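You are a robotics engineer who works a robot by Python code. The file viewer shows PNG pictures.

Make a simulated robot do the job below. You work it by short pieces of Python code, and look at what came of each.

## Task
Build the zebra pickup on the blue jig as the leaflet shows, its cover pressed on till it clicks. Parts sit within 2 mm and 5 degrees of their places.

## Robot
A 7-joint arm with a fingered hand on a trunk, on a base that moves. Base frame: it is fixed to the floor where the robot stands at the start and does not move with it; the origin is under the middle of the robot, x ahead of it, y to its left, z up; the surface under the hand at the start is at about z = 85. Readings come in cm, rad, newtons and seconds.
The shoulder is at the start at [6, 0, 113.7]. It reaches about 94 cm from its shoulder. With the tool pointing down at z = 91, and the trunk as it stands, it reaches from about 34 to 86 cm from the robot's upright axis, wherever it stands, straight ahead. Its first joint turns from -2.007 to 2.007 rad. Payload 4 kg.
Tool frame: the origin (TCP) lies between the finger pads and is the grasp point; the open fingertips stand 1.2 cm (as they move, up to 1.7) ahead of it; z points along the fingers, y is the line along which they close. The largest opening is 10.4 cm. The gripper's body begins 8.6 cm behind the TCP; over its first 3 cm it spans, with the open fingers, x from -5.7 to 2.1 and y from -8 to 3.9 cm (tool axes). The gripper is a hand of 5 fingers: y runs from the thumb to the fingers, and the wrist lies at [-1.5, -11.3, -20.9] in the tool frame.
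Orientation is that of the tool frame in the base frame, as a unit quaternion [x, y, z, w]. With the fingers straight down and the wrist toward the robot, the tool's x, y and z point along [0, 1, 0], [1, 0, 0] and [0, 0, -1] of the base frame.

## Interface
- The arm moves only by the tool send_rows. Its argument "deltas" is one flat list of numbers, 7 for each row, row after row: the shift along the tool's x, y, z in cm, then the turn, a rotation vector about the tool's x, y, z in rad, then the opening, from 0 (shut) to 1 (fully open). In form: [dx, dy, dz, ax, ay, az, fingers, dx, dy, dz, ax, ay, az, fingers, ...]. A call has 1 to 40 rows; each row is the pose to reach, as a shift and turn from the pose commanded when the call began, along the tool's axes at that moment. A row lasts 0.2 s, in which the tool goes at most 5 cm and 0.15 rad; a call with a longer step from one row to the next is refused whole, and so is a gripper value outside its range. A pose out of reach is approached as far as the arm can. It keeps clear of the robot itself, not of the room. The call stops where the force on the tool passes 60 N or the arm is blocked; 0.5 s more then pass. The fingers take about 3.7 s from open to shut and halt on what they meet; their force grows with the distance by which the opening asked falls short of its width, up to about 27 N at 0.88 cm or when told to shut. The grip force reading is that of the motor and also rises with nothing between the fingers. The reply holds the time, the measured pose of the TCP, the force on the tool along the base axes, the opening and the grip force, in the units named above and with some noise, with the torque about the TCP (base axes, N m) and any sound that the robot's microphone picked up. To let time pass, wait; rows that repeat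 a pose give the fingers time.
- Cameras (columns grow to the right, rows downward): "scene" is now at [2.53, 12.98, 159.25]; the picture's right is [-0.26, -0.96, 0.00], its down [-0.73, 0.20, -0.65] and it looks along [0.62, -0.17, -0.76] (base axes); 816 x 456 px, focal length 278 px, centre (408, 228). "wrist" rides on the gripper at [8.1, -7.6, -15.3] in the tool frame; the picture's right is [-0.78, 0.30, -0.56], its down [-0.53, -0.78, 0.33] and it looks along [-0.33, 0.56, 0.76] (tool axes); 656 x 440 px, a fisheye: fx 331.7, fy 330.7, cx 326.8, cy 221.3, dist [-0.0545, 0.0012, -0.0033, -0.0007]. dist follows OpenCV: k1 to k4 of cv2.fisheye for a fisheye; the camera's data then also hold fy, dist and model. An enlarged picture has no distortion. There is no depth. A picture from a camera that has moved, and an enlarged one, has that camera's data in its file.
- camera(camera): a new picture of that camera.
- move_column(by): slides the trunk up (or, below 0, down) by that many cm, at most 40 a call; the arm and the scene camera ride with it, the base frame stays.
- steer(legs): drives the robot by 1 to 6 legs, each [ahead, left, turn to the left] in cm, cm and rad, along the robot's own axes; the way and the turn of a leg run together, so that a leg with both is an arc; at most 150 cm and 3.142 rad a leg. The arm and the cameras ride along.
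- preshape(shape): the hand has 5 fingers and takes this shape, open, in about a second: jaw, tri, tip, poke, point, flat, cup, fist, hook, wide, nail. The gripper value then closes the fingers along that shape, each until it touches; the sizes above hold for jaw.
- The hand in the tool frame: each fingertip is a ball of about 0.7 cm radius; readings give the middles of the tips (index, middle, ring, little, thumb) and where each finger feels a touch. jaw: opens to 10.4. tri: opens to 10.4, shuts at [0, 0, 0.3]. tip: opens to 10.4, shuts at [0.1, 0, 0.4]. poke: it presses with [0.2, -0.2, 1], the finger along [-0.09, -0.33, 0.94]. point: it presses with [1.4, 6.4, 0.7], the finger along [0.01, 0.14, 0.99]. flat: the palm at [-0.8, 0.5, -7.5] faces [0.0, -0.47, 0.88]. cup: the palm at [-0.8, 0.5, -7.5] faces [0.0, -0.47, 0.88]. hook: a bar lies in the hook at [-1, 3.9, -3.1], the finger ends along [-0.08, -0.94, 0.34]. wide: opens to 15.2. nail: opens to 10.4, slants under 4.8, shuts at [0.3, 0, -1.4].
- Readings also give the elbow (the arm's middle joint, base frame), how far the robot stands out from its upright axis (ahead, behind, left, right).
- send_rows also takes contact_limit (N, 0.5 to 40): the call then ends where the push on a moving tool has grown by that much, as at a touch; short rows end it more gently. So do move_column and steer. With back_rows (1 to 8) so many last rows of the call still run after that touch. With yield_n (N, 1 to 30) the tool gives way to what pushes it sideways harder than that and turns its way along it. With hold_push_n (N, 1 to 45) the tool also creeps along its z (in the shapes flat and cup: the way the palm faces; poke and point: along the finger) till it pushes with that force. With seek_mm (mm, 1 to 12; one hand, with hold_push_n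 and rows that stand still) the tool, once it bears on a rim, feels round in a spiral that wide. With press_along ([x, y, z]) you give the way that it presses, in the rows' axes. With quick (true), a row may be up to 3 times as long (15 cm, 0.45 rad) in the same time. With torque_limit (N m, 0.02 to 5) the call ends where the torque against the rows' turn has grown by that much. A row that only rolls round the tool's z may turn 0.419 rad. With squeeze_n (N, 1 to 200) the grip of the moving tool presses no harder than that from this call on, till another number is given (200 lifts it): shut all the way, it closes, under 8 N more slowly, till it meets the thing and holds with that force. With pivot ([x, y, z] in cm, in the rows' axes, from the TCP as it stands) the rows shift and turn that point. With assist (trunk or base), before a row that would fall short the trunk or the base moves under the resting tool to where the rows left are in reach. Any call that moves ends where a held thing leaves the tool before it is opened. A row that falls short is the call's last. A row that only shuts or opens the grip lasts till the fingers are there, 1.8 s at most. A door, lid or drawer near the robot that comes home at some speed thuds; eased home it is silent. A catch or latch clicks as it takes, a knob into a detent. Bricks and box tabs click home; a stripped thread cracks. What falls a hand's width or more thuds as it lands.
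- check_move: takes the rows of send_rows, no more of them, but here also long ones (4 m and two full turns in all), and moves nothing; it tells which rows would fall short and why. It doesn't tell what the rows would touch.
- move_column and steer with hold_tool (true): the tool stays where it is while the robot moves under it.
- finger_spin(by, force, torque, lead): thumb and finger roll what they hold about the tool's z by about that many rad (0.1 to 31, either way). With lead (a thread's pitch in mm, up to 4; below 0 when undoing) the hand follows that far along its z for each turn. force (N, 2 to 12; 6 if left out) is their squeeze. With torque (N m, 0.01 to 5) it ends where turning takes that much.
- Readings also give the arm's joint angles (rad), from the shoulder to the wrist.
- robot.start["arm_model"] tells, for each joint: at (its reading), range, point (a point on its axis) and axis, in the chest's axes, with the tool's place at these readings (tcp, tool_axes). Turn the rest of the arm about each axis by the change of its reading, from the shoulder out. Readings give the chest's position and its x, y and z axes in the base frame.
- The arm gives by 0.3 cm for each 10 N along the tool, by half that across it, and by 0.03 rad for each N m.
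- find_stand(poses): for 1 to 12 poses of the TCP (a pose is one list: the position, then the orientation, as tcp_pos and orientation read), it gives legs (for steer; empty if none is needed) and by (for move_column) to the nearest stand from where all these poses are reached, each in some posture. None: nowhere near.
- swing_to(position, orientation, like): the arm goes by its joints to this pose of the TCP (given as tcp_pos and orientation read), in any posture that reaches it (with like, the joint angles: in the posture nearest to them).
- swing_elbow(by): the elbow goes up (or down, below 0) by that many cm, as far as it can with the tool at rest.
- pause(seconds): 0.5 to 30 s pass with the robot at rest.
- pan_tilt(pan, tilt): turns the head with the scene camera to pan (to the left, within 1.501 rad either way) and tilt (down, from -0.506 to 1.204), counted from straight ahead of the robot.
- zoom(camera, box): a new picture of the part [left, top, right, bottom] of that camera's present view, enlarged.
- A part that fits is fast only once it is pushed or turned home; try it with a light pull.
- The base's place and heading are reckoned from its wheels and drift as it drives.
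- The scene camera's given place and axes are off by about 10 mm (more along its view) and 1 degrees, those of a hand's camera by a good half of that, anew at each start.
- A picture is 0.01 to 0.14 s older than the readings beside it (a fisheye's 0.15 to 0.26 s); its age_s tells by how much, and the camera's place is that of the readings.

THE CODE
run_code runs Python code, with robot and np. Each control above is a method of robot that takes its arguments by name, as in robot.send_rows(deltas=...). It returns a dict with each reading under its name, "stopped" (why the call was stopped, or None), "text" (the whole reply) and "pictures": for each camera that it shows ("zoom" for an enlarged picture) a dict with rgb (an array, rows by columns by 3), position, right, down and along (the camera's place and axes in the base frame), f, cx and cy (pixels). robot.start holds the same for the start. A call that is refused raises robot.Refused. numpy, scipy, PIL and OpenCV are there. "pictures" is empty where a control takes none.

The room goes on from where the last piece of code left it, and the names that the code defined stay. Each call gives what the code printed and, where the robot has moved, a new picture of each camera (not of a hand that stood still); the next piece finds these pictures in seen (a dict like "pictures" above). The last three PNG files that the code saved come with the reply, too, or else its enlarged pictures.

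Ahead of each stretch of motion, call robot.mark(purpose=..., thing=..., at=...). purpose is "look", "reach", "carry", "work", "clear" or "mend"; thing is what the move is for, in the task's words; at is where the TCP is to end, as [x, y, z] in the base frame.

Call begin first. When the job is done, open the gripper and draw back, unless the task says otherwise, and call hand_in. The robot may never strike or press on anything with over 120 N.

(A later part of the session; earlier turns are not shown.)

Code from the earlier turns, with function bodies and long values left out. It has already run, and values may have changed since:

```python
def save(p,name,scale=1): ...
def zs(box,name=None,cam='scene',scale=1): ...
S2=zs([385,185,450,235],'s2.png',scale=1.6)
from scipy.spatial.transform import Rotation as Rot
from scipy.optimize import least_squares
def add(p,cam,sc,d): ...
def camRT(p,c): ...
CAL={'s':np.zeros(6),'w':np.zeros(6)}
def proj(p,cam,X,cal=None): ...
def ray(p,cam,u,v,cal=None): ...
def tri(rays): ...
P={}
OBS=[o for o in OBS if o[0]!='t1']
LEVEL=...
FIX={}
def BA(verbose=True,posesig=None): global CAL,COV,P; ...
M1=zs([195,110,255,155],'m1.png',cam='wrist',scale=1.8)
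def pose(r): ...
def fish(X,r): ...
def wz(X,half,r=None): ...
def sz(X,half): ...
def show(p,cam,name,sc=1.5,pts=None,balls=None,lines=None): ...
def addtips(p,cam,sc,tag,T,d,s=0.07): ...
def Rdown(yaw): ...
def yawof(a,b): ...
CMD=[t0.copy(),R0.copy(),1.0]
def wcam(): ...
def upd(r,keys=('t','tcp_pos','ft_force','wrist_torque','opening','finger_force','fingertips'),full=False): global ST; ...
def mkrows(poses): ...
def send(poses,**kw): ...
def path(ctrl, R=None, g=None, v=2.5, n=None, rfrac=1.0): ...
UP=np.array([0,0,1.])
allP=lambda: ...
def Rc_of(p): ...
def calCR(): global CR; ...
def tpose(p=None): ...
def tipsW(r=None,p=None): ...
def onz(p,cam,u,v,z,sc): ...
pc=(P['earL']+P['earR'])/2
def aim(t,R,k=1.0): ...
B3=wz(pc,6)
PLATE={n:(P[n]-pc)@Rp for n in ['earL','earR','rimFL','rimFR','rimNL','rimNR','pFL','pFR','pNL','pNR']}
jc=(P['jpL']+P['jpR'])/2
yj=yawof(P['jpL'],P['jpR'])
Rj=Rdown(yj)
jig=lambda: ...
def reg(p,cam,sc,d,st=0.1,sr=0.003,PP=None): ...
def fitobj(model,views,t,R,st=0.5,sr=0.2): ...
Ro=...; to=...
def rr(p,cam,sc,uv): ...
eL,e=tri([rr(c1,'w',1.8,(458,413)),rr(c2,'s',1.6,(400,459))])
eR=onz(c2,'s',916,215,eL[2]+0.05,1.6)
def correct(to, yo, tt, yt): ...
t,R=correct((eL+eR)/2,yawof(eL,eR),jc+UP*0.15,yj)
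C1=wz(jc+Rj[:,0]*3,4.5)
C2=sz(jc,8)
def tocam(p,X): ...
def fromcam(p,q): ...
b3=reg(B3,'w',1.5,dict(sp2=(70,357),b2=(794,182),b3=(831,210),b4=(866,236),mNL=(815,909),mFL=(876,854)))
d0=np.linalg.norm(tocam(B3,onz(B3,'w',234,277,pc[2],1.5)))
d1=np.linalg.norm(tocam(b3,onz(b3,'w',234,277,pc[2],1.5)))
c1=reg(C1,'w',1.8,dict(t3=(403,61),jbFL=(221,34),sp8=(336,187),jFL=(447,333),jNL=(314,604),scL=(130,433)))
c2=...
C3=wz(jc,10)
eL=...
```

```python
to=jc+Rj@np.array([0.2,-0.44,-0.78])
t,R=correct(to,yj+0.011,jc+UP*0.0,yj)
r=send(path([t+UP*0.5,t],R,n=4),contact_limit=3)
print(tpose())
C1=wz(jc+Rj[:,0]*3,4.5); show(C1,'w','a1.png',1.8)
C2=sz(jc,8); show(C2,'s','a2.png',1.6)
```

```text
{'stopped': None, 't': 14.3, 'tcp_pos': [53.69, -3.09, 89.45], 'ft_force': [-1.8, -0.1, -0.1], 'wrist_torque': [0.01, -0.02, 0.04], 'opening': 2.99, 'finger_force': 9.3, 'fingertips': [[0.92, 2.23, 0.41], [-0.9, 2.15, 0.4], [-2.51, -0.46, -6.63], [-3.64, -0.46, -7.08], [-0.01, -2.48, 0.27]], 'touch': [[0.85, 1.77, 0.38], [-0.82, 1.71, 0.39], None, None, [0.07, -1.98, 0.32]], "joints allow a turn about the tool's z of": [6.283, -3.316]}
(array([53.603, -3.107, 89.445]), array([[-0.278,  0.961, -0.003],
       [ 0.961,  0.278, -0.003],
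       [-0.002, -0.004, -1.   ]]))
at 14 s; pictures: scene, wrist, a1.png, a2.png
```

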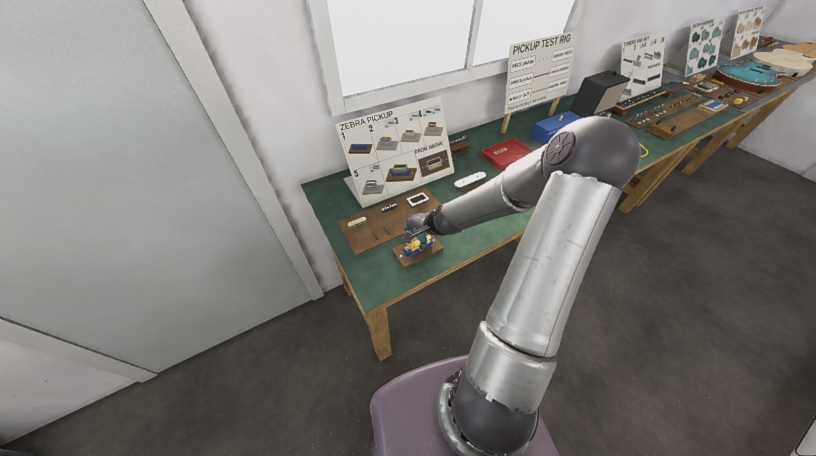

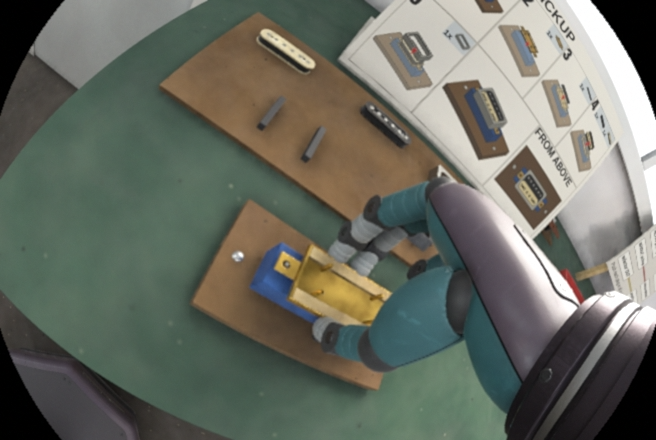

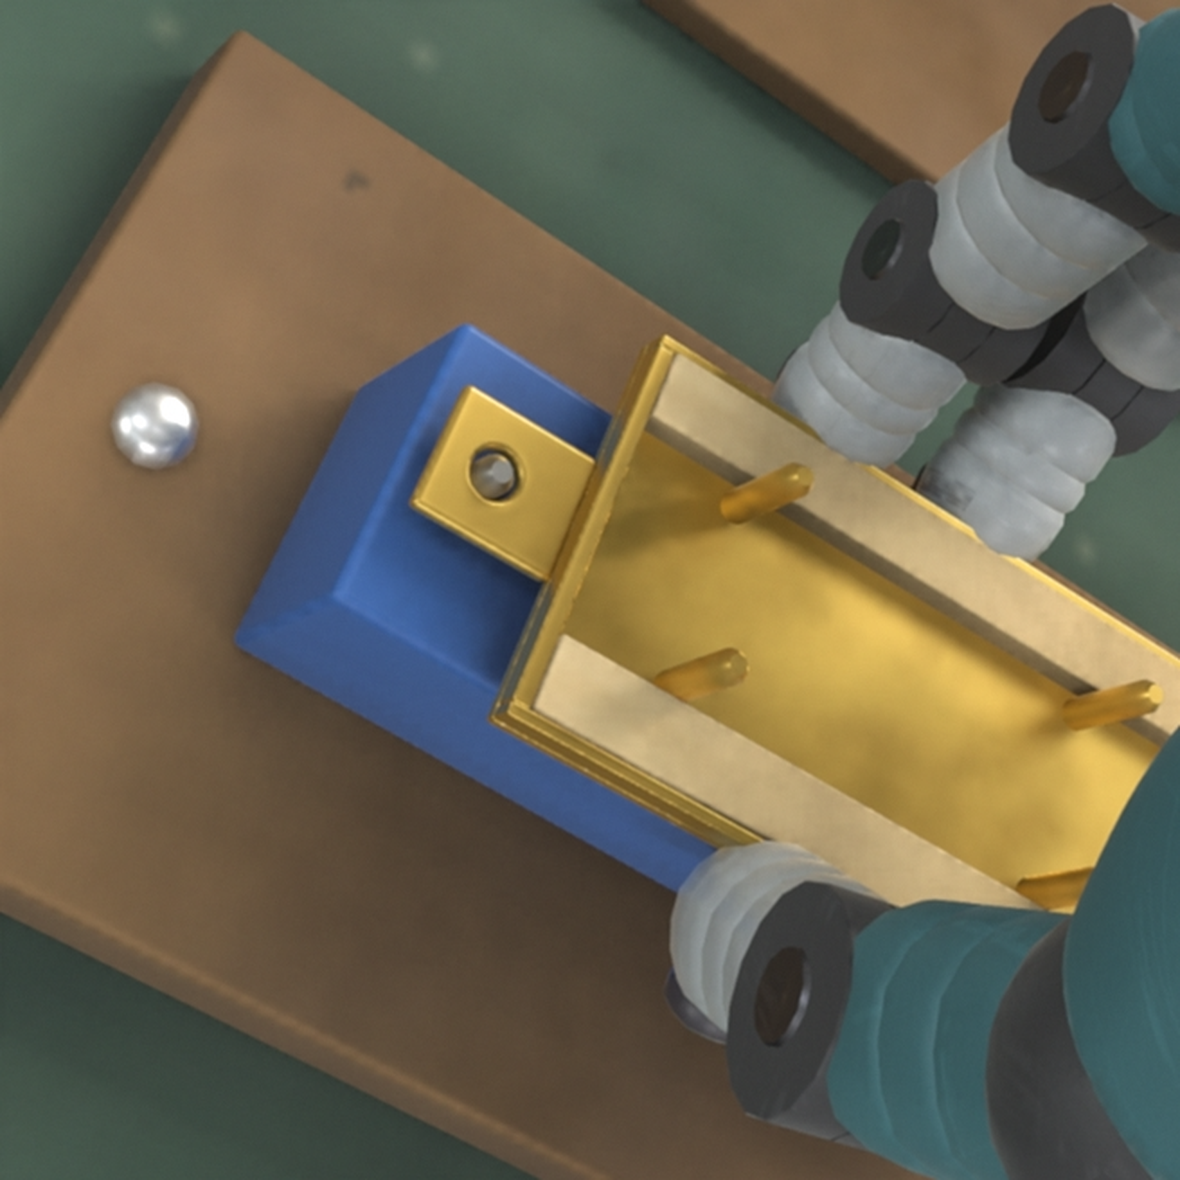

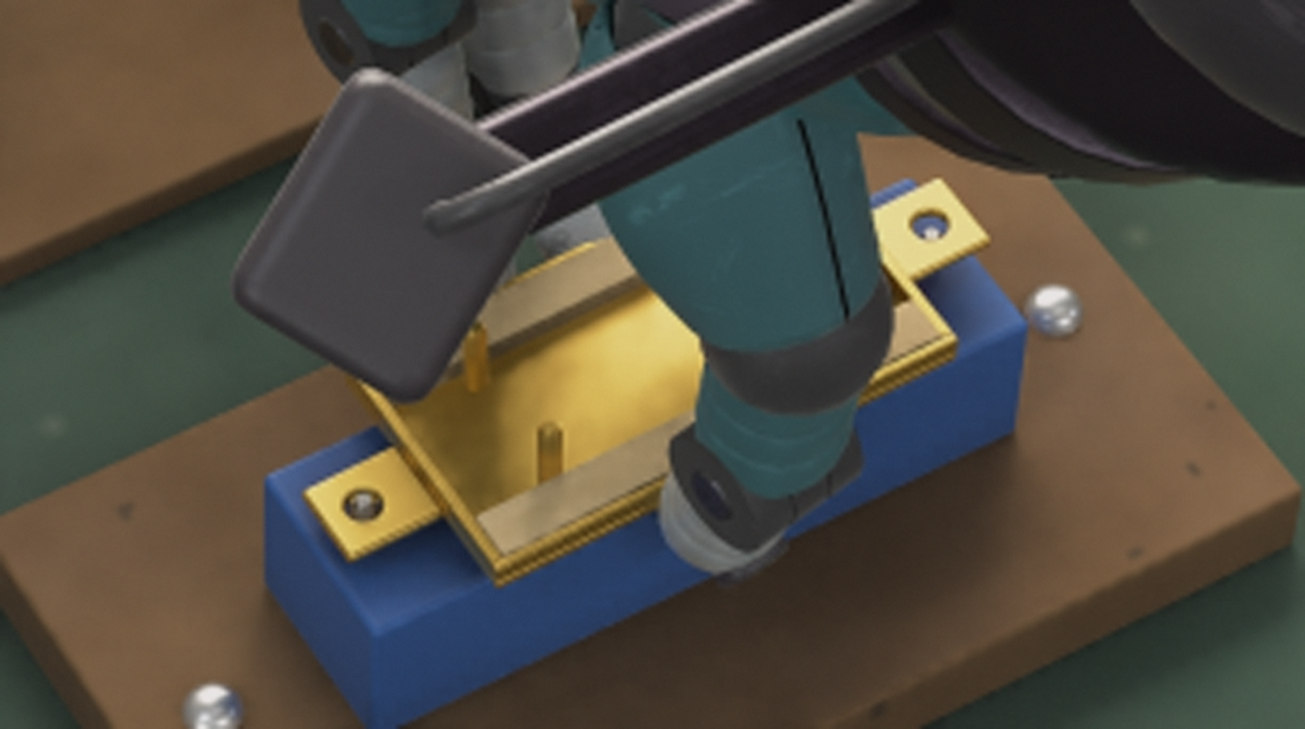

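```python
t=CMD[0]+Rj@np.array([-0.02,-0.11,0.0]); R=Rot.from_euler('z',-0.005).as_matrix()@CMD[1]
r=send([(t-UP*z,R,CMD[2]) for z in (0.05,0.2,0.35,0.5,0.62,0.62,0.62)],contact_limit=4)
print(tpose())
C1=wz(jc+Rj[:,0]*3,4.5); show(C1,'w','a1.png',1.3)
C2=sz(jc,8); show(C2,'s','a2.png',1.6)
```

```text
{'stopped': None, 't': 15.9, 'tcp_pos': [53.7, -3.05, 88.89], 'ft_force': [-0.7, -1.3, 2.5], 'mean force': [-0.44, -1.36, 1.81], 'wrist_torque': [-0.03, 0.01, 0.01], 'opening': 2.99, 'finger_force': 8.6, 'fingertips': [[0.92, 2.23, 0.41], [-0.9, 2.15, 0.4], [-2.51, -0.46, -6.63], [-3.64, -0.46, -7.08], [-0.01, -2.48, 0.27]], 'touch': [[0.86, 1.71, 0.42], [-0.86, 1.69, 0.34], None, None, [0.04, -1.96, 0.34]], "joints allow a turn about the tool's z of": [6.283, -3.316]}
(array([53.621, -3.03 , 88.971]), array([[-0.271,  0.962,  0.003],
       [ 0.962,  0.271,  0.003],
       [ 0.002,  0.004, -1.   ]]))
at 16 s; pictures: scene, wrist, a1.png, a2.png
```

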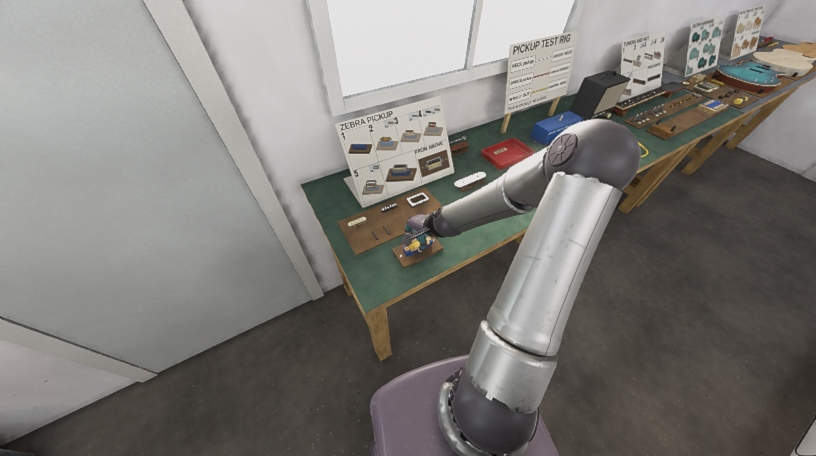

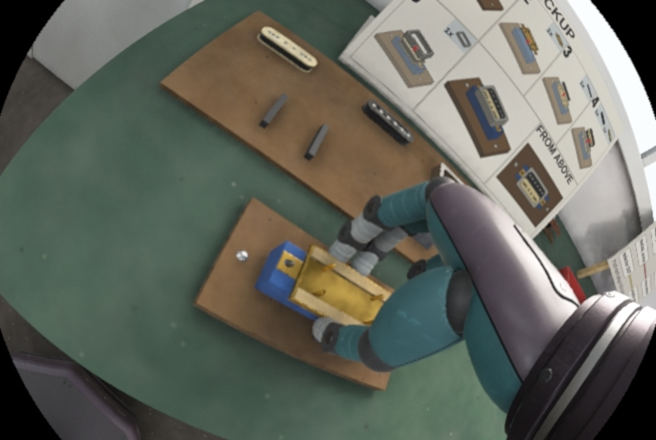

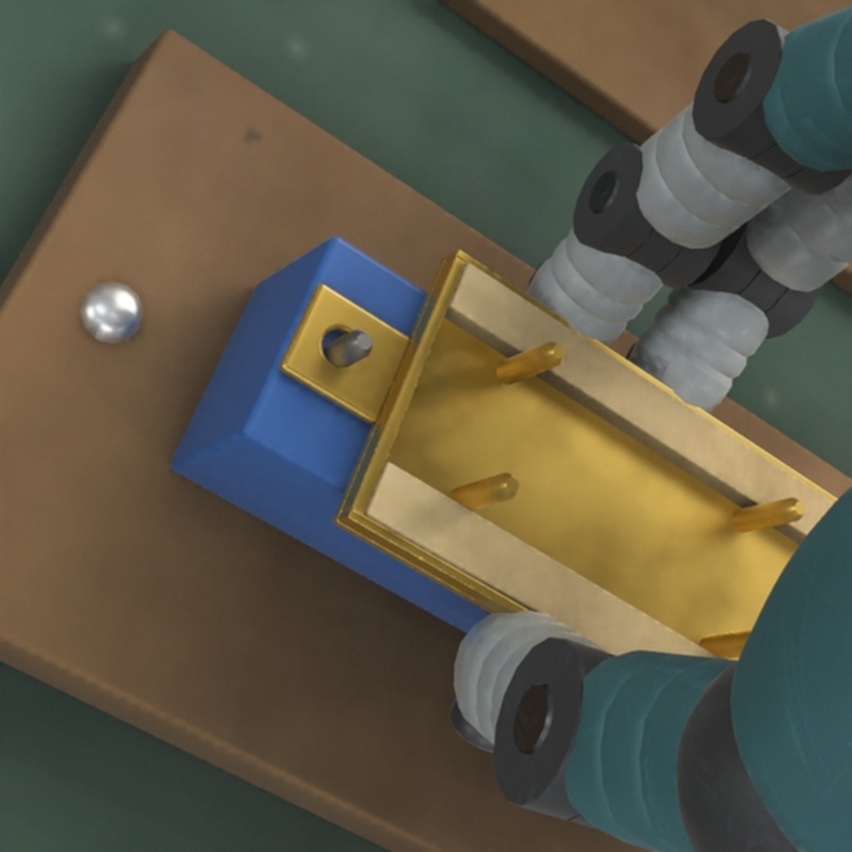

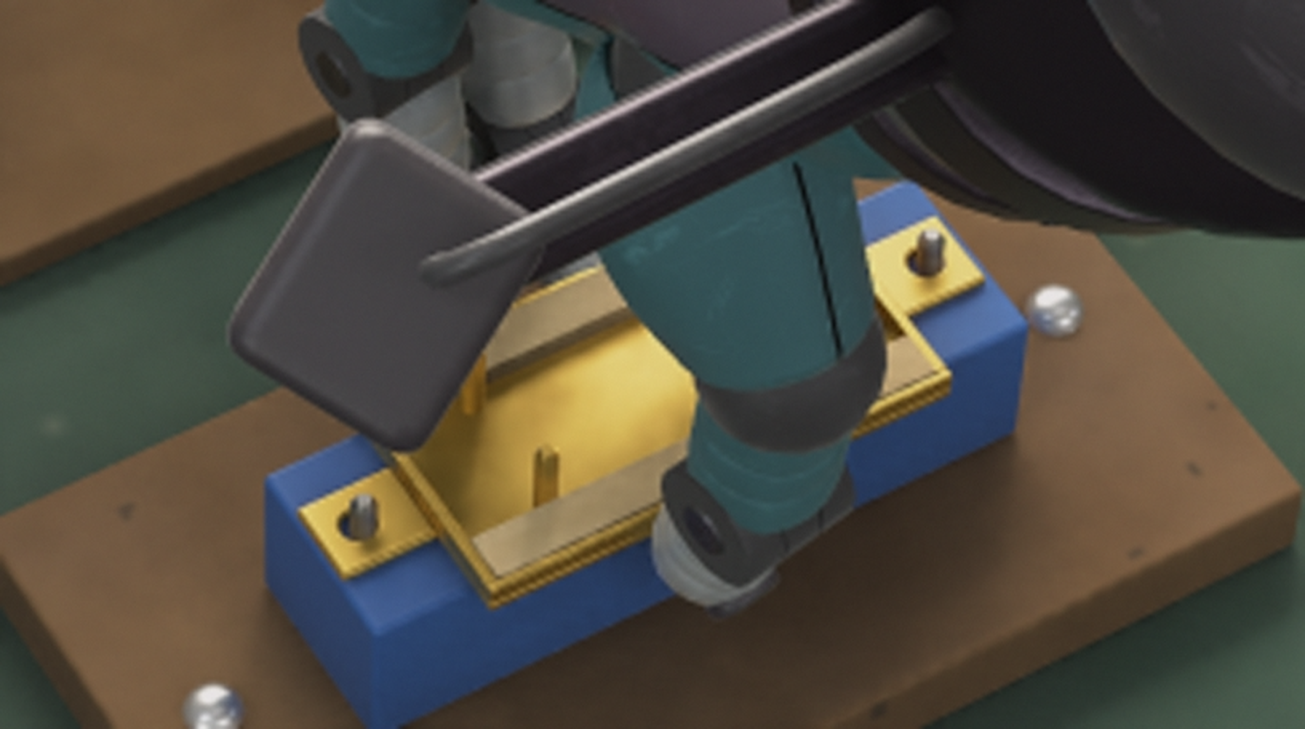

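```python
mc=(P['mFL']+P['mFR']+P['mNL']+P['mNR'])/4; ym=yawof(P['mNL']+P['mFL'],P['mNR']+P['mFR']); Rm=Rdown(ym); zb=P['sp1'][2]
print(mc,np.degrees(ym),zb)
robot.mark(purpose='clear',thing='baseplate',at=[float(x) for x in CMD[0]+UP*4])
r=send([(CMD[0]+Rj@np.array([-0.05,0,-0.03]),CMD[1],0.47)])
h=mc.copy(); h[2]=91.0
robot.mark(purpose='reach',thing='magnet',at=[float(x) for x in h])
r=send(path([CMD[0]+UP*6,h+UP*2.5-Rm[:,1]*3,h],Rm,v=1.8))
upd(robot.preshape(shape='nail')); CMD[2]=1.0
print(tpose())
D1=wz(mc,5); show(D1,'w','a1.png',1.8,pts=allP())
D2=sz(jc,8); show(D2,'s','a2.png',1.6)
```

```text
[65.087 -6.495 86.294] 14.190437123812814 85.54712709207675
{'stopped': None, 't': 17.3, 'tcp_pos': [53.59, -2.99, 88.86], 'ft_force': [-0.4, -0.1, -0.7], 'wrist_torque': [-0.01, -0.01, 0.0], 'opening': 4.84, 'finger_force': 0.2, 'fingertips': [[0.9, 3.13, 0.44], [-0.94, 3.18, 0.48], [-2.49, -0.69, -5.8], [-3.66, -0.78, -6.15], [-0.03, -3.21, 0.24]], "joints allow a turn about the tool's z of": [6.283, -3.316]}
{'stopped': None, 't': 19.7, 'tcp_pos': [64.98, -6.42, 90.88], 'ft_force': [-0.2, -0.9, 0.5], 'wrist_torque': [0.01, 0.02, 0.0], 'opening': 4.84, 'finger_force': 0.0, 'fingertips': [[0.9, 3.13, 0.44], [-0.94, 3.18, 0.48], [-2.49, -0.7, -5.56], [-3.66, -0.78, -6.15], [-0.03, -3.21, 0.24]], "joints allow a turn about the tool's z of": [2.967, -2.094]}
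{'stopped': None, 't': 20.6, 'tcp_pos': [64.98, -6.39, 90.89], 'ft_force': [0.4, 0.5, 0.2], 'wrist_torque': [0.01, 0.0, 0.0], 'opening': 9.01, 'finger_force': 0.1, 'fingertips': [[0.06, 5.76, 0.17], [-0.85, -0.37, -4.28], [-2.49, -0.7, -5.56], [-3.66, -0.78, -6.15], [0.01, -5.81, 0.15]]}
(array([65.014, -6.394, 90.962]), array([[-0.247,  0.969, -0.001],
       [ 0.969,  0.247, -0.005],
       [-0.004, -0.002, -1.   ]]))
at 22 s; pictures: scene, wrist, a1.png, a2.png
```

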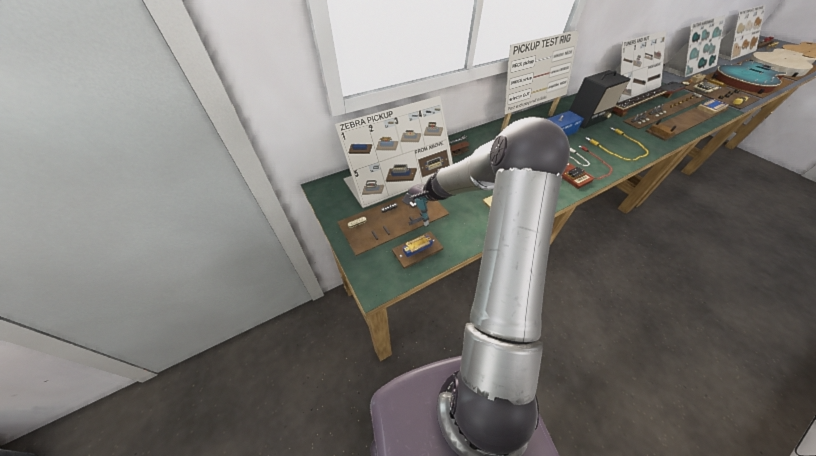

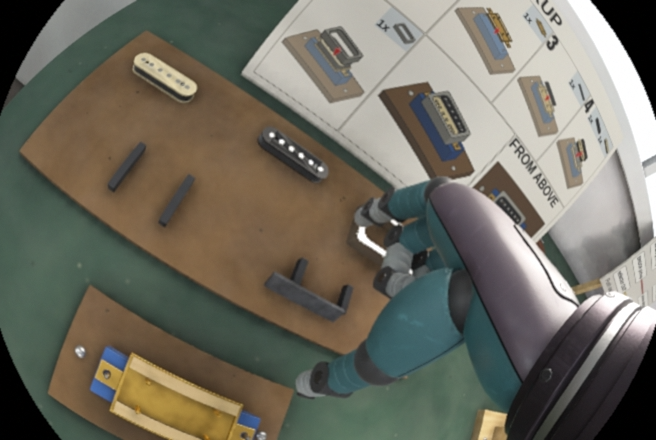

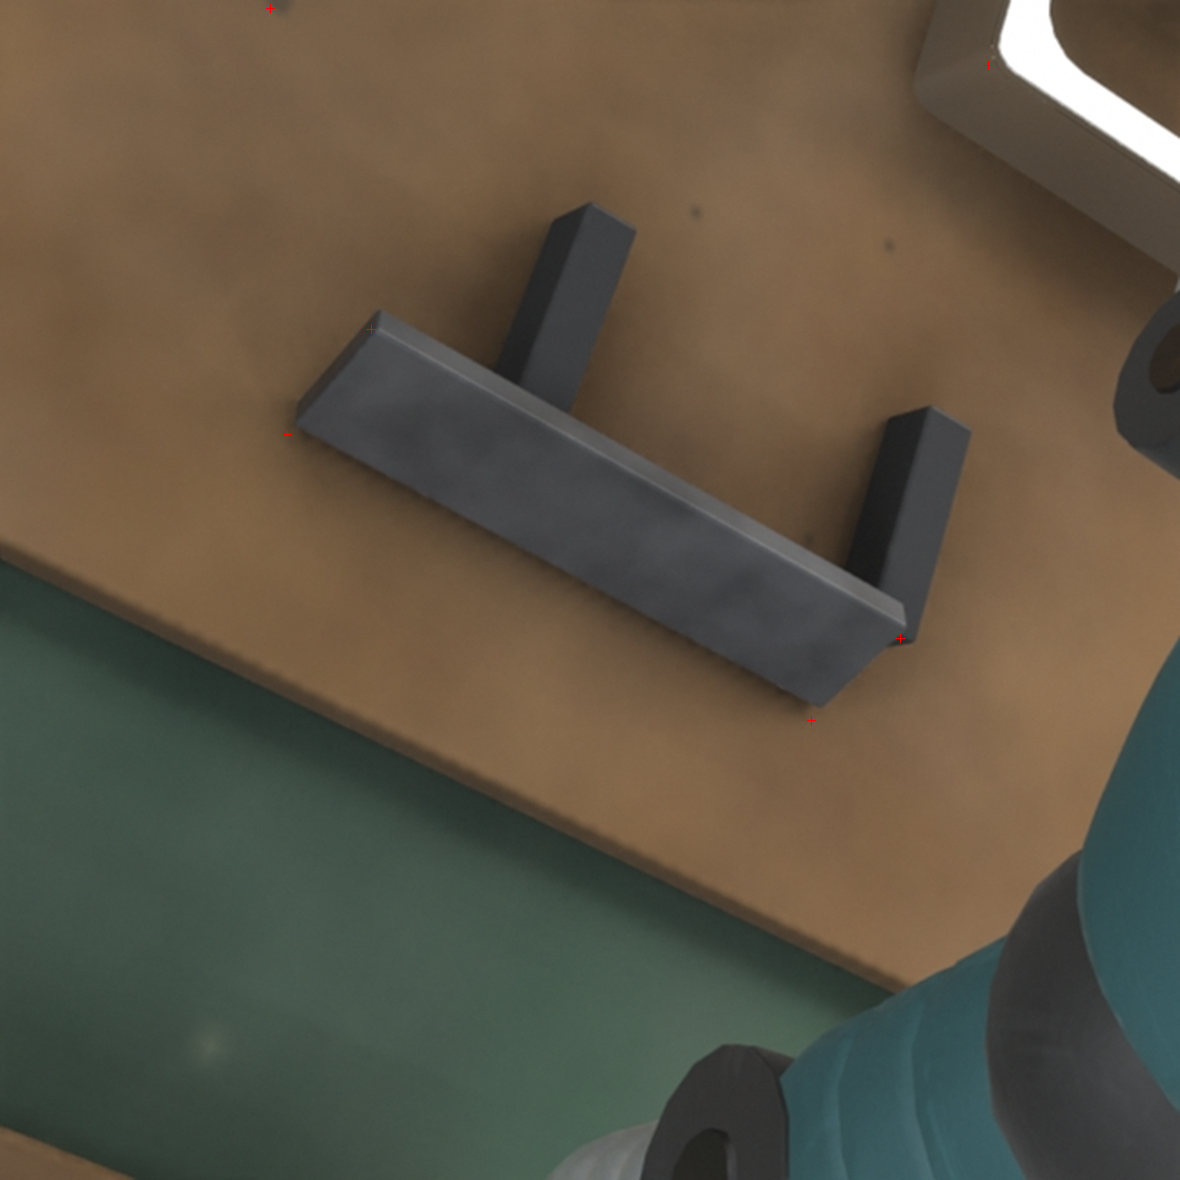

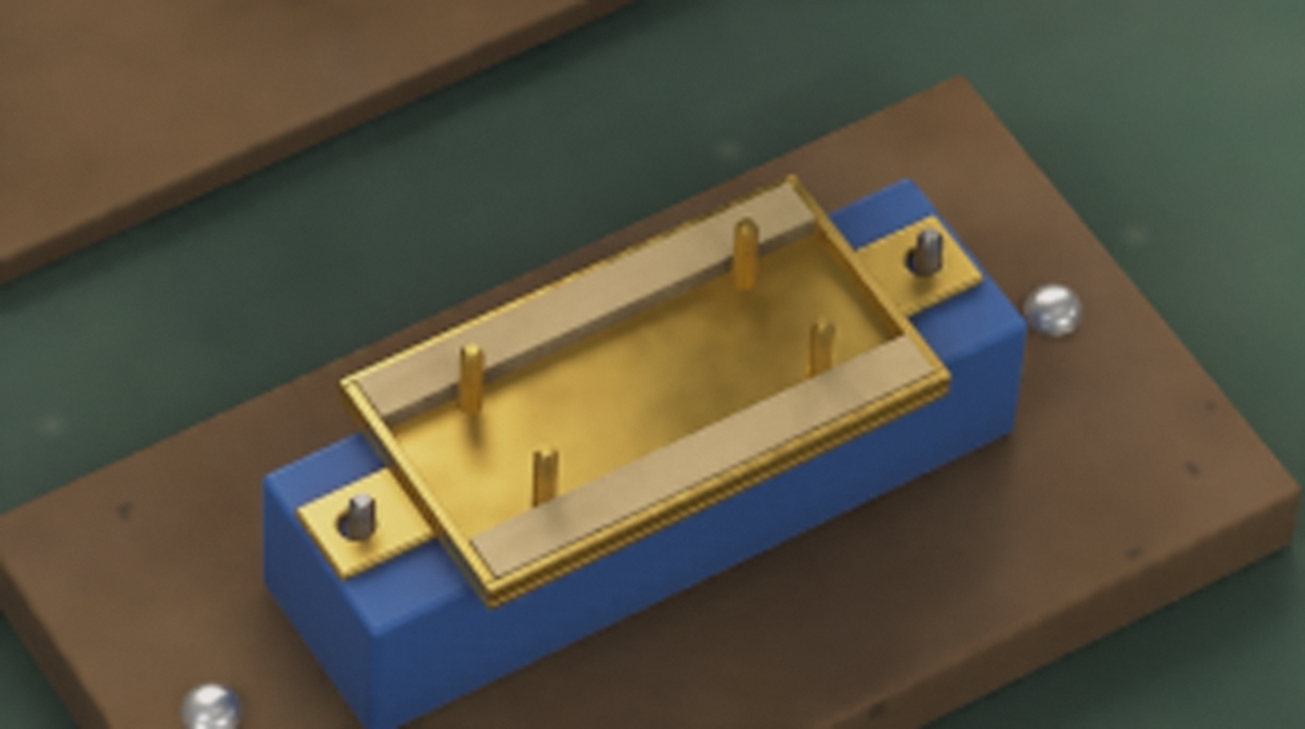

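```python
D3=zs([60,300,200,440],cam='wrist'); show(D3,'w','a1.png',1.8,pts=jig())
D4=zs([170,330,300,440],cam='wrist'); show(D4,'w','a2.png',1.5,pts=jig())
D5=wz(np.array([71,-1.5,86]),7); show(D5,'w','a3.png',1.8,pts=[P[n] for n in P if n[0] in 'bs'])
```

```text
at 26 s; pictures: a1.png, a2.png, a3.png
```

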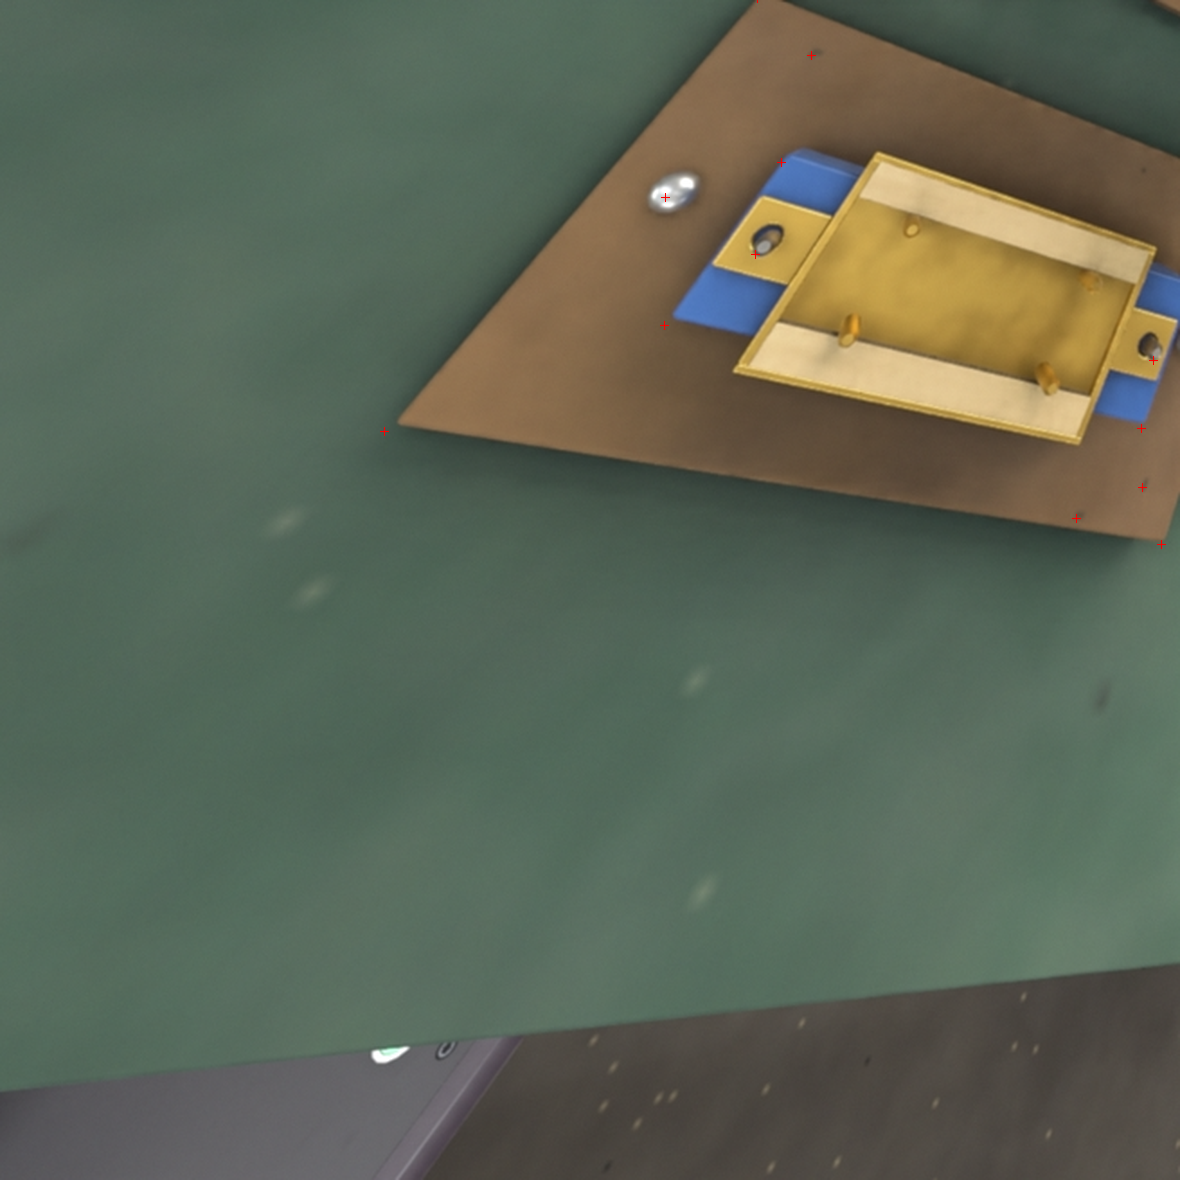

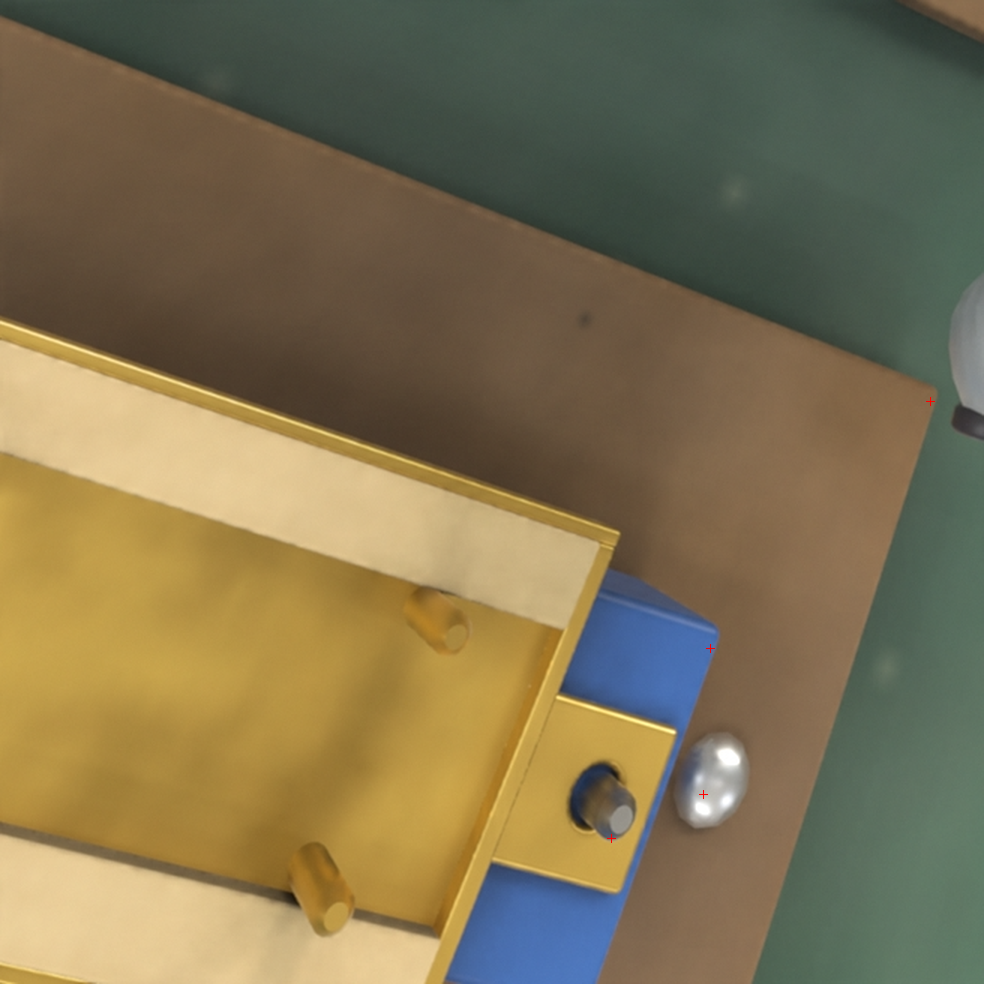

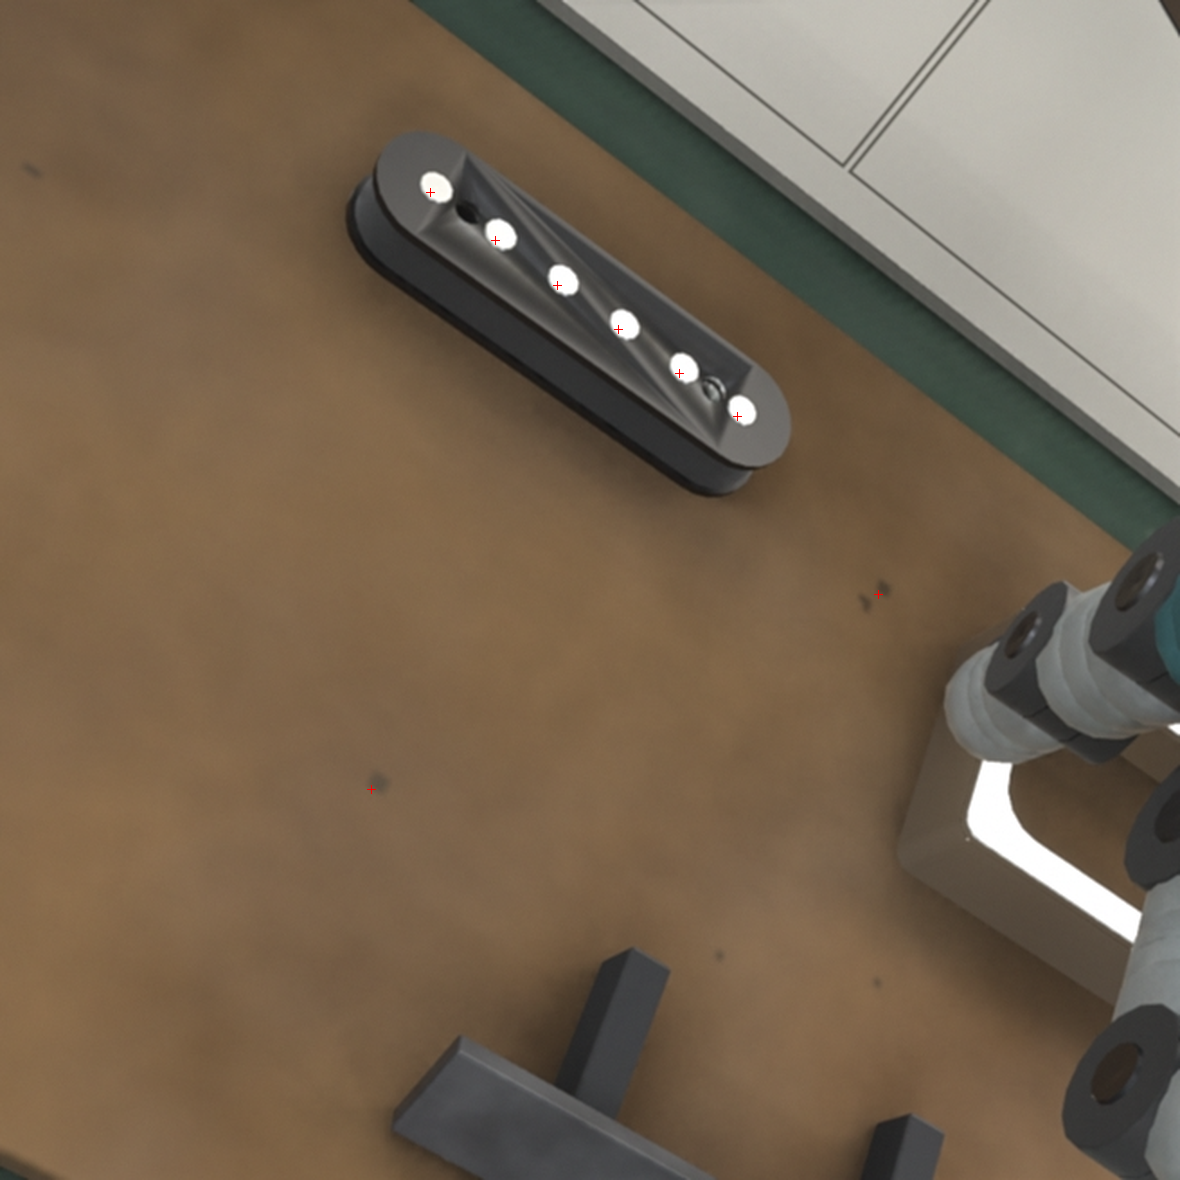

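```python
OBS=[o for o in OBS if o[0] not in ('mFL','mFR')]
add(D3,'w',1.8,dict(sp8=(816,52),scL=(673,192),jFL=(787,157),jNL=(673,318),jpL=(763,246),jbNL=(398,423),jbNR=(1166,540),sp9=(1145,483),sp10=(1080,515),jNR=(1147,424),q_rimFL=(876,155),q_rimNL=(734,373),q_rimNR=(1081,444),q_pFL=(911,231),q_pNL=(847,339)))
add(D4,'w',1.5,dict(jbFR=(938,391),jFR=(719,633),jpR=(621,819),scR=(711,780),q_pFR=(456,636),q_pNR=(336,917),q_rimFR=(617,540)))
add(D2,'s',1.6,dict(t3=(51,424),sp8=(124,511),jFL=(266,478),jNL=(377,633),jNR=(1027,322),scL=(212,709),scR=(1053,310),sp9=(1192,469),sp10=(1134,553),jFR=(908,178),jbFR=(961,73),jpL=(363,499),jpR=(931,233),q_rimFL=(340,382),q_rimFR=(794,175),q_rimNR=(951,369),q_rimNL=(495,588),q_pFL=(471,347),q_pFR=(746,222),q_pNL=(545,451),q_pNR=(823,322)))
add(D5,'w',1.8,dict(b1=(436,187),b2=(501,234),b3=(563,280),b4=(625,324),b5=(684,367),b6=(742,410),sp3=(378,783),sp7=(883,589),sp11=(719,955),sp12=(877,983)))
add(D1,'w',1.8,dict(mFL=(377,328),mNL=(297,426),mFR=(907,625),mNR=(821,708),r1=(591,202),r2=(637,231),r3=(930,405),r4=(971,432),sp11=(696,212),sp12=(889,245),r5=(914,641)))
add(M1,'w',1.8,dict(mFL=(218,421),mNL=(171,543),mFR=(830,706),mNR=(779,812),r1=(441,348),r2=(495,376),r3=(858,543),r4=(906,568),sp11=(581,392),sp12=(812,431),sp3=(82,190),r5=(863,734)))
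add(S2,'s',1.6,dict(r1=(531,466),r2=(553,457),r3=(683,401),r4=(704,393),sp11=(563,439),sp12=(625,383)))
add(B3,'w',1.5,dict(sp2=(70,357),b2=(794,182),b3=(831,210),b4=(866,236),mNL=(815,909),mFL=(876,856)))
LEVEL[4]+=['sp11','sp12']; LEVEL+=[['r1','r2','r3','r4','r5'],['mFL','mFR'],['mNL','mNR'],['q_rimFL','q_rimFR','q_rimNL','q_rimNR'],['q_pFL','q_pFR','q_pNL','q_pNR']]
def BA2():
    global CAL,P,STN
    key=lambda p:tuple(np.round(p['position'],2))
    names=[n for n in dict.fromkeys(o[0] for o in OBS) if n in FIX or len({key(o[1]) for o in OBS if o[0]==n})>1]
    obs=[o for o in OBS if o[0] in names]
    for n in names:
        if n not in P: P[n]=FIX[n][0] if n in FIX else tri([ray(o[1],o[2],o[3],o[4]) for o in OBS if o[0]==n])[0]
    idx={n:i for i,n in enumerate(names)}; st=list(dict.fromkeys(key(o[1]) for o in obs)); ns=len(st)
    I=np.array([idx[o[0]] for o in obs]); S=np.array([st.index(key(o[1])) for o in obs]); Cc=np.array([o[2]=='w' for o in obs]).astype(int)
    R0_=np.array([Rc_of(o[1]) for o in obs]); t0_=np.array([o[1]['position'] for o in obs]); K=np.array([[o[1]['f'],o[1]['cx'],o[1]['cy']] for o in obs]); UV=np.array([o[3:5] for o in obs])
    X0=np.array([P[n] for n in names]); sig=np.maximum(0.7,0.015*K[:,0]/np.linalg.norm(X0[I]-t0_,axis=1))[:,None]
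    G=[[idx[n] for n in g if n in idx] for g in LEVEL]
    def f(x):
        c=x[:12].reshape(2,6); s=x[12:12+6*ns].reshape(ns,6); X=x[12+6*ns:].reshape(-1,3)
        Rs=Rot.from_rotvec(s[:,3:]).as_matrix()[S]@R0_; R=Rs@Rot.from_rotvec(c[:,3:]).as_matrix()[Cc]
        t=t0_+s[S,:3]+np.einsum('nij,nj->ni',Rs,c[Cc,:3]); q=np.einsum('ni,nij->nj',X[I]-t,R)
        r=[((K[:,:1]*q[:,:2]/q[:,2:]+K[:,1:]-UV)/sig).ravel()]
        for g in G: r.append((X[g,2]-X[g,2].mean())/0.015)
        for n,(xyz,sg) in FIX.items():
            if n in idx: r.append((X[idx[n]]-xyz)/sg)
        r+=[x[:3]/0.8,x[3:6]/0.012,x[6:9]/0.6,x[9:12]/0.008,s[:,:3].ravel()/0.06,s[:,3:].ravel()/0.0015]
        return np.concatenate(r)
    s=least_squares(f,np.r_[CAL['s'],CAL['w'],np.zeros(6*ns),X0.ravel()],loss='soft_l1',f_scale=2,x_scale='jac')
    CAL={'s':s.x[:6],'w':s.x[6:12]}
    for n in names: P[n]=s.x[12+6*ns:].reshape(-1,3)[idx[n]]
    STN=dict(zip(st,s.x[12:12+6*ns].reshape(ns,6)))
    print(CAL,s.cost,len(s.fun)-len(s.x))
    for k,v in STN.items(): print(np.array(k),v)
    e=np.linalg.norm(s.fun[:2*len(obs)].reshape(-1,2),axis=1); print([(obs[i][0],obs[i][2],round(float(e[i]),1)) for i in np.argsort(-e)[:6]])
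BA2()
zb=P['sp1'][2]; mc=(P['mFL']+P['mFR']+P['mNL']+P['mNR'])/4; ym=yawof(P['mNL']+P['mFL'],P['mNR']+P['mFR']); Rm=Rdown(ym); m0=np.r_[mc[:2],zb]
print(m0,np.degrees(ym),'table',P['t2'][2])
for n in ['mFL','mFR','mNL','mNR','r1','r2','r3','r4','r5','cvNL','cvNR']: print(n,(P[n]-m0)@Rm)
print('board edge',(onz(D1,'w',450,770,zb,1.8)-m0)@Rm)
jc=(P['jpL']+P['jpR'])/2; yj=yawof(P['jpL'],P['jpR']); Rj=Rdown(yj); j0=np.r_[jc[:2],P['jFL'][2]]; print(j0,np.degrees(yj))
for n in P:
    if n[0] in 'jq': print(n,(P[n]-j0)@Rj)
```

```text
{'s': array([-0.977, -0.526, -0.133, -0.006,  0.001, -0.015]), 'w': array([-0.738, -0.648, -0.611, -0.001, -0.01 , -0.003])} 67.5692458133338 318
[  2.53  12.98 159.25] [-0.002 -0.006 -0.002 -0.     0.     0.   ]
[ 35.84 -12.01 124.29] [ 0.033 -0.035 -0.029 -0.    -0.     0.   ]
[ 55.36  11.51 106.43] [ 0.016  0.02   0.011 -0.    -0.     0.001]
[ 55.64  -0.34 106.24] [-0.054  0.009 -0.008  0.001  0.001 -0.   ]
[  2.7   12.98 159.27] [ 0.005  0.011  0.005  0.     0.    -0.   ]
[ 55.44  12.01 102.17] [-0.008  0.006  0.028  0.    -0.001 -0.001]
[('jbNL', 's', 3.0), ('mFR', 'w', 2.1), ('mFR', 'w', 2.1), ('r5', 'w', 1.9), ('jNR', 'w', 1.7), ('r5', 'w', 1.6)]
[65.076 -6.474 85.596] 15.101236144659879 table 84.9997264241581
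mFL [ 3.073  0.406 -1.197]
mFR [-3.094  0.387 -1.192]
mNL [ 3.071 -0.406 -0.201]
mNR [-3.051 -0.387 -0.194]
r1 [ 1.429  2.786 -0.752]
r2 [ 0.864  2.766 -0.755]
r3 [-2.962  2.828 -0.747]
r4 [-3.518  2.799 -0.754]
r5 [-3.541  0.507 -0.759]
cvNL [-2.013  6.411 -1.538]
cvNR [-9.105  6.487 -1.537]
board edge [ 0.317 -2.36   0.   ]
[53.526 -3.555 88.474] 15.59151556569242
jFL [4.742 1.319 0.   ]
jFR [-4.746  1.344  0.003]
jNR [-4.769 -1.357 -0.003]
jNL [ 4.728 -1.374 -0.007]
jpL [ 4.139  0.    -0.711]
jpR [-4.139 -0.    -0.71 ]
jbFL [7.411 3.931 2.338]
jbFR [-7.465  3.952  2.334]
jbNR [-7.477 -3.929  2.335]
jbNL [ 7.437 -3.958  2.348]
q_rimFL [ 3.38   1.841 -0.468]
q_rimNL [ 3.336 -1.8   -0.475]
q_rimNR [-3.298 -1.787 -0.476]
q_pFL [ 2.052  0.929 -1.321]
q_pNL [ 2.065 -0.844 -1.305]
q_pFR [-1.942  0.921 -1.312]
q_pNR [-1.939 -0.867 -1.305]
q_rimFR [-3.265  1.798 -0.473]
at 26 s; pictures: none, as the robot has not moved
```

```python
def L(x,y,h): return m0+Rm@np.array([x,y,-h])
Rt=Rm@Rot.from_rotvec([np.radians(6),0,0]).as_matrix()
print(Rt)
tip=np.array([0.1,3.4,0.35])
g=L(-0.2,1.7,2.7)-Rt@tip
t,R=aim(g,Rt,1.0)
robot.mark(purpose='reach',thing='magnet',at=[float(x) for x in g])
r=send(path([t+UP*1,t],R,0.52,n=10),contact_limit=4)
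print(g,tpose()); T=tipsW(); print((T-m0)@Rm)
E1=wz(L(0,0,1.5),5); show(E1,'w','a1.png',1.6,balls=T[[0,4]],pts=[P[n] for n in P if n[0] in 'm' or n in('r1','r2','r3','r4')])
```

```text
[[-0.261  0.96  -0.101]
 [ 0.965  0.259 -0.027]
 [ 0.    -0.105 -0.995]]
{'stopped': None, 't': 28.5, 'tcp_pos': [63.49, -7.24, 89.02], 'ft_force': [0.1, -0.3, -0.7], 'wrist_torque': [-0.01, 0.05, -0.01], 'opening': 5.41, 'finger_force': 0.0, 'fingertips': [[-0.02, 3.41, -1.04], [-0.87, -0.37, -4.69], [-2.48, -0.77, -5.6], [-3.57, -0.79, -6.23], [0.03, -3.41, -1.01]], "joints allow a turn about the tool's z of": [2.793, -1.92]}
[63.566 -7.192 89.   ] (array([63.485, -7.284, 88.957]), array([[-0.257,  0.961, -0.103],
       [ 0.966,  0.256, -0.026],
       [ 0.001, -0.106, -0.994]]))
[[-0.401  1.754 -4.033]
 [-1.245 -1.621 -8.062]
 [-2.855 -1.928 -9.007]
 [-3.946 -1.885 -9.634]
 [-0.328 -5.031 -4.727]]
at 29 s; pictures: scene, wrist, a1.png
```

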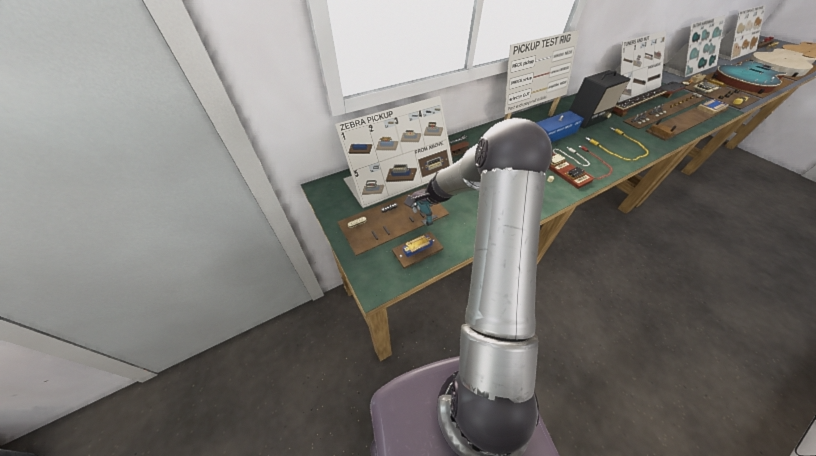

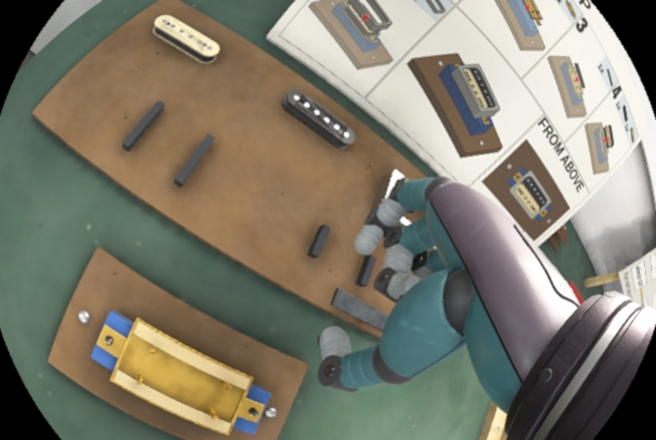

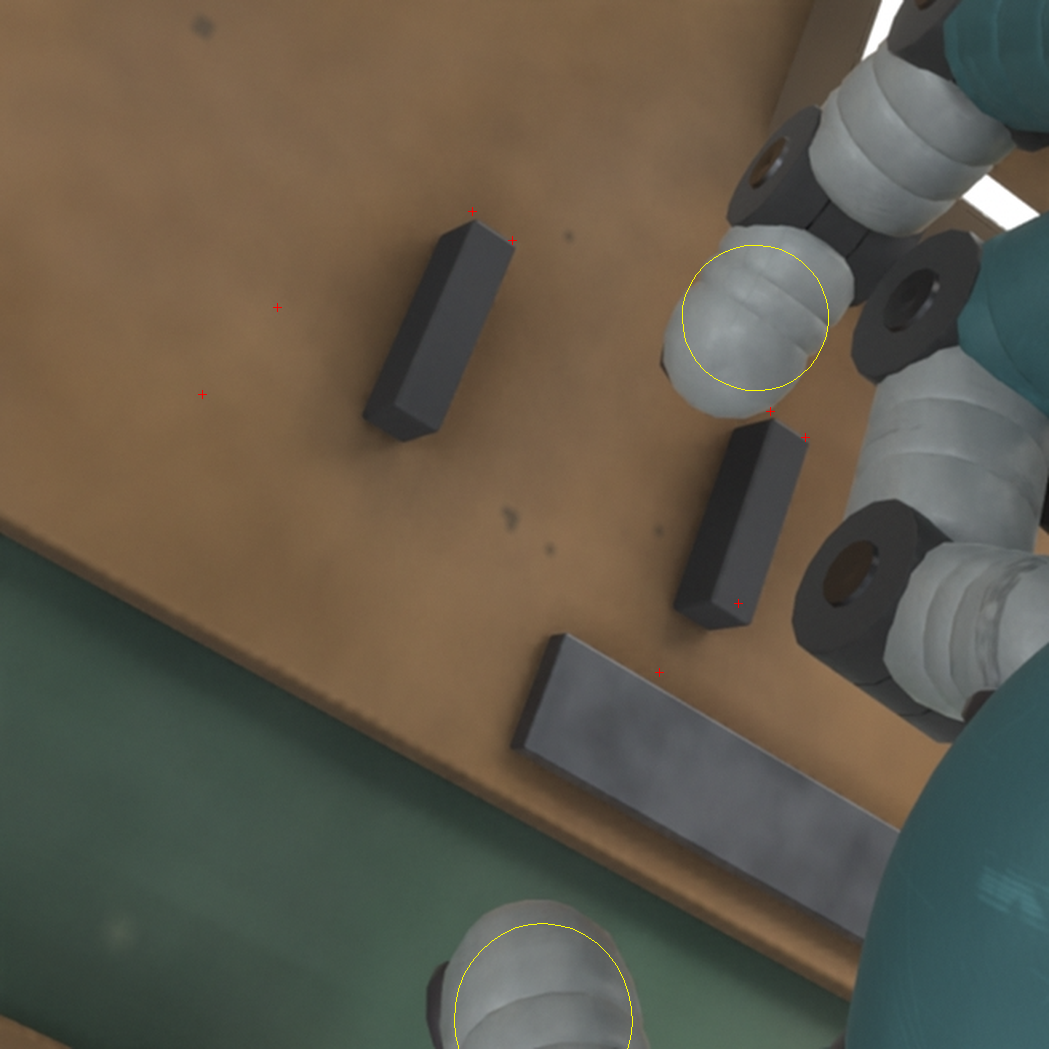

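```python
E2=sz(L(-4,0,0),10); show(E2,'s','a1.png',1.6,pts=[P[n] for n in P if n[:2] in ('cv','sp') or n in('r1','r2','r3','r4')])
E3=wz(L(-3,-1,0.3),5); show(E3,'w','a2.png',1.6)
E4=zs([330,180,460,275]); show(E4,'s','a3.png',1.6,pts=[P[n] for n in ('c1','c6','b1','b6','jpL','jpR')])
print(robot.camera(camera='scene')['text'])
```

```text
taken
at 29 s; pictures: a1.png, a2.png, a3.png
```

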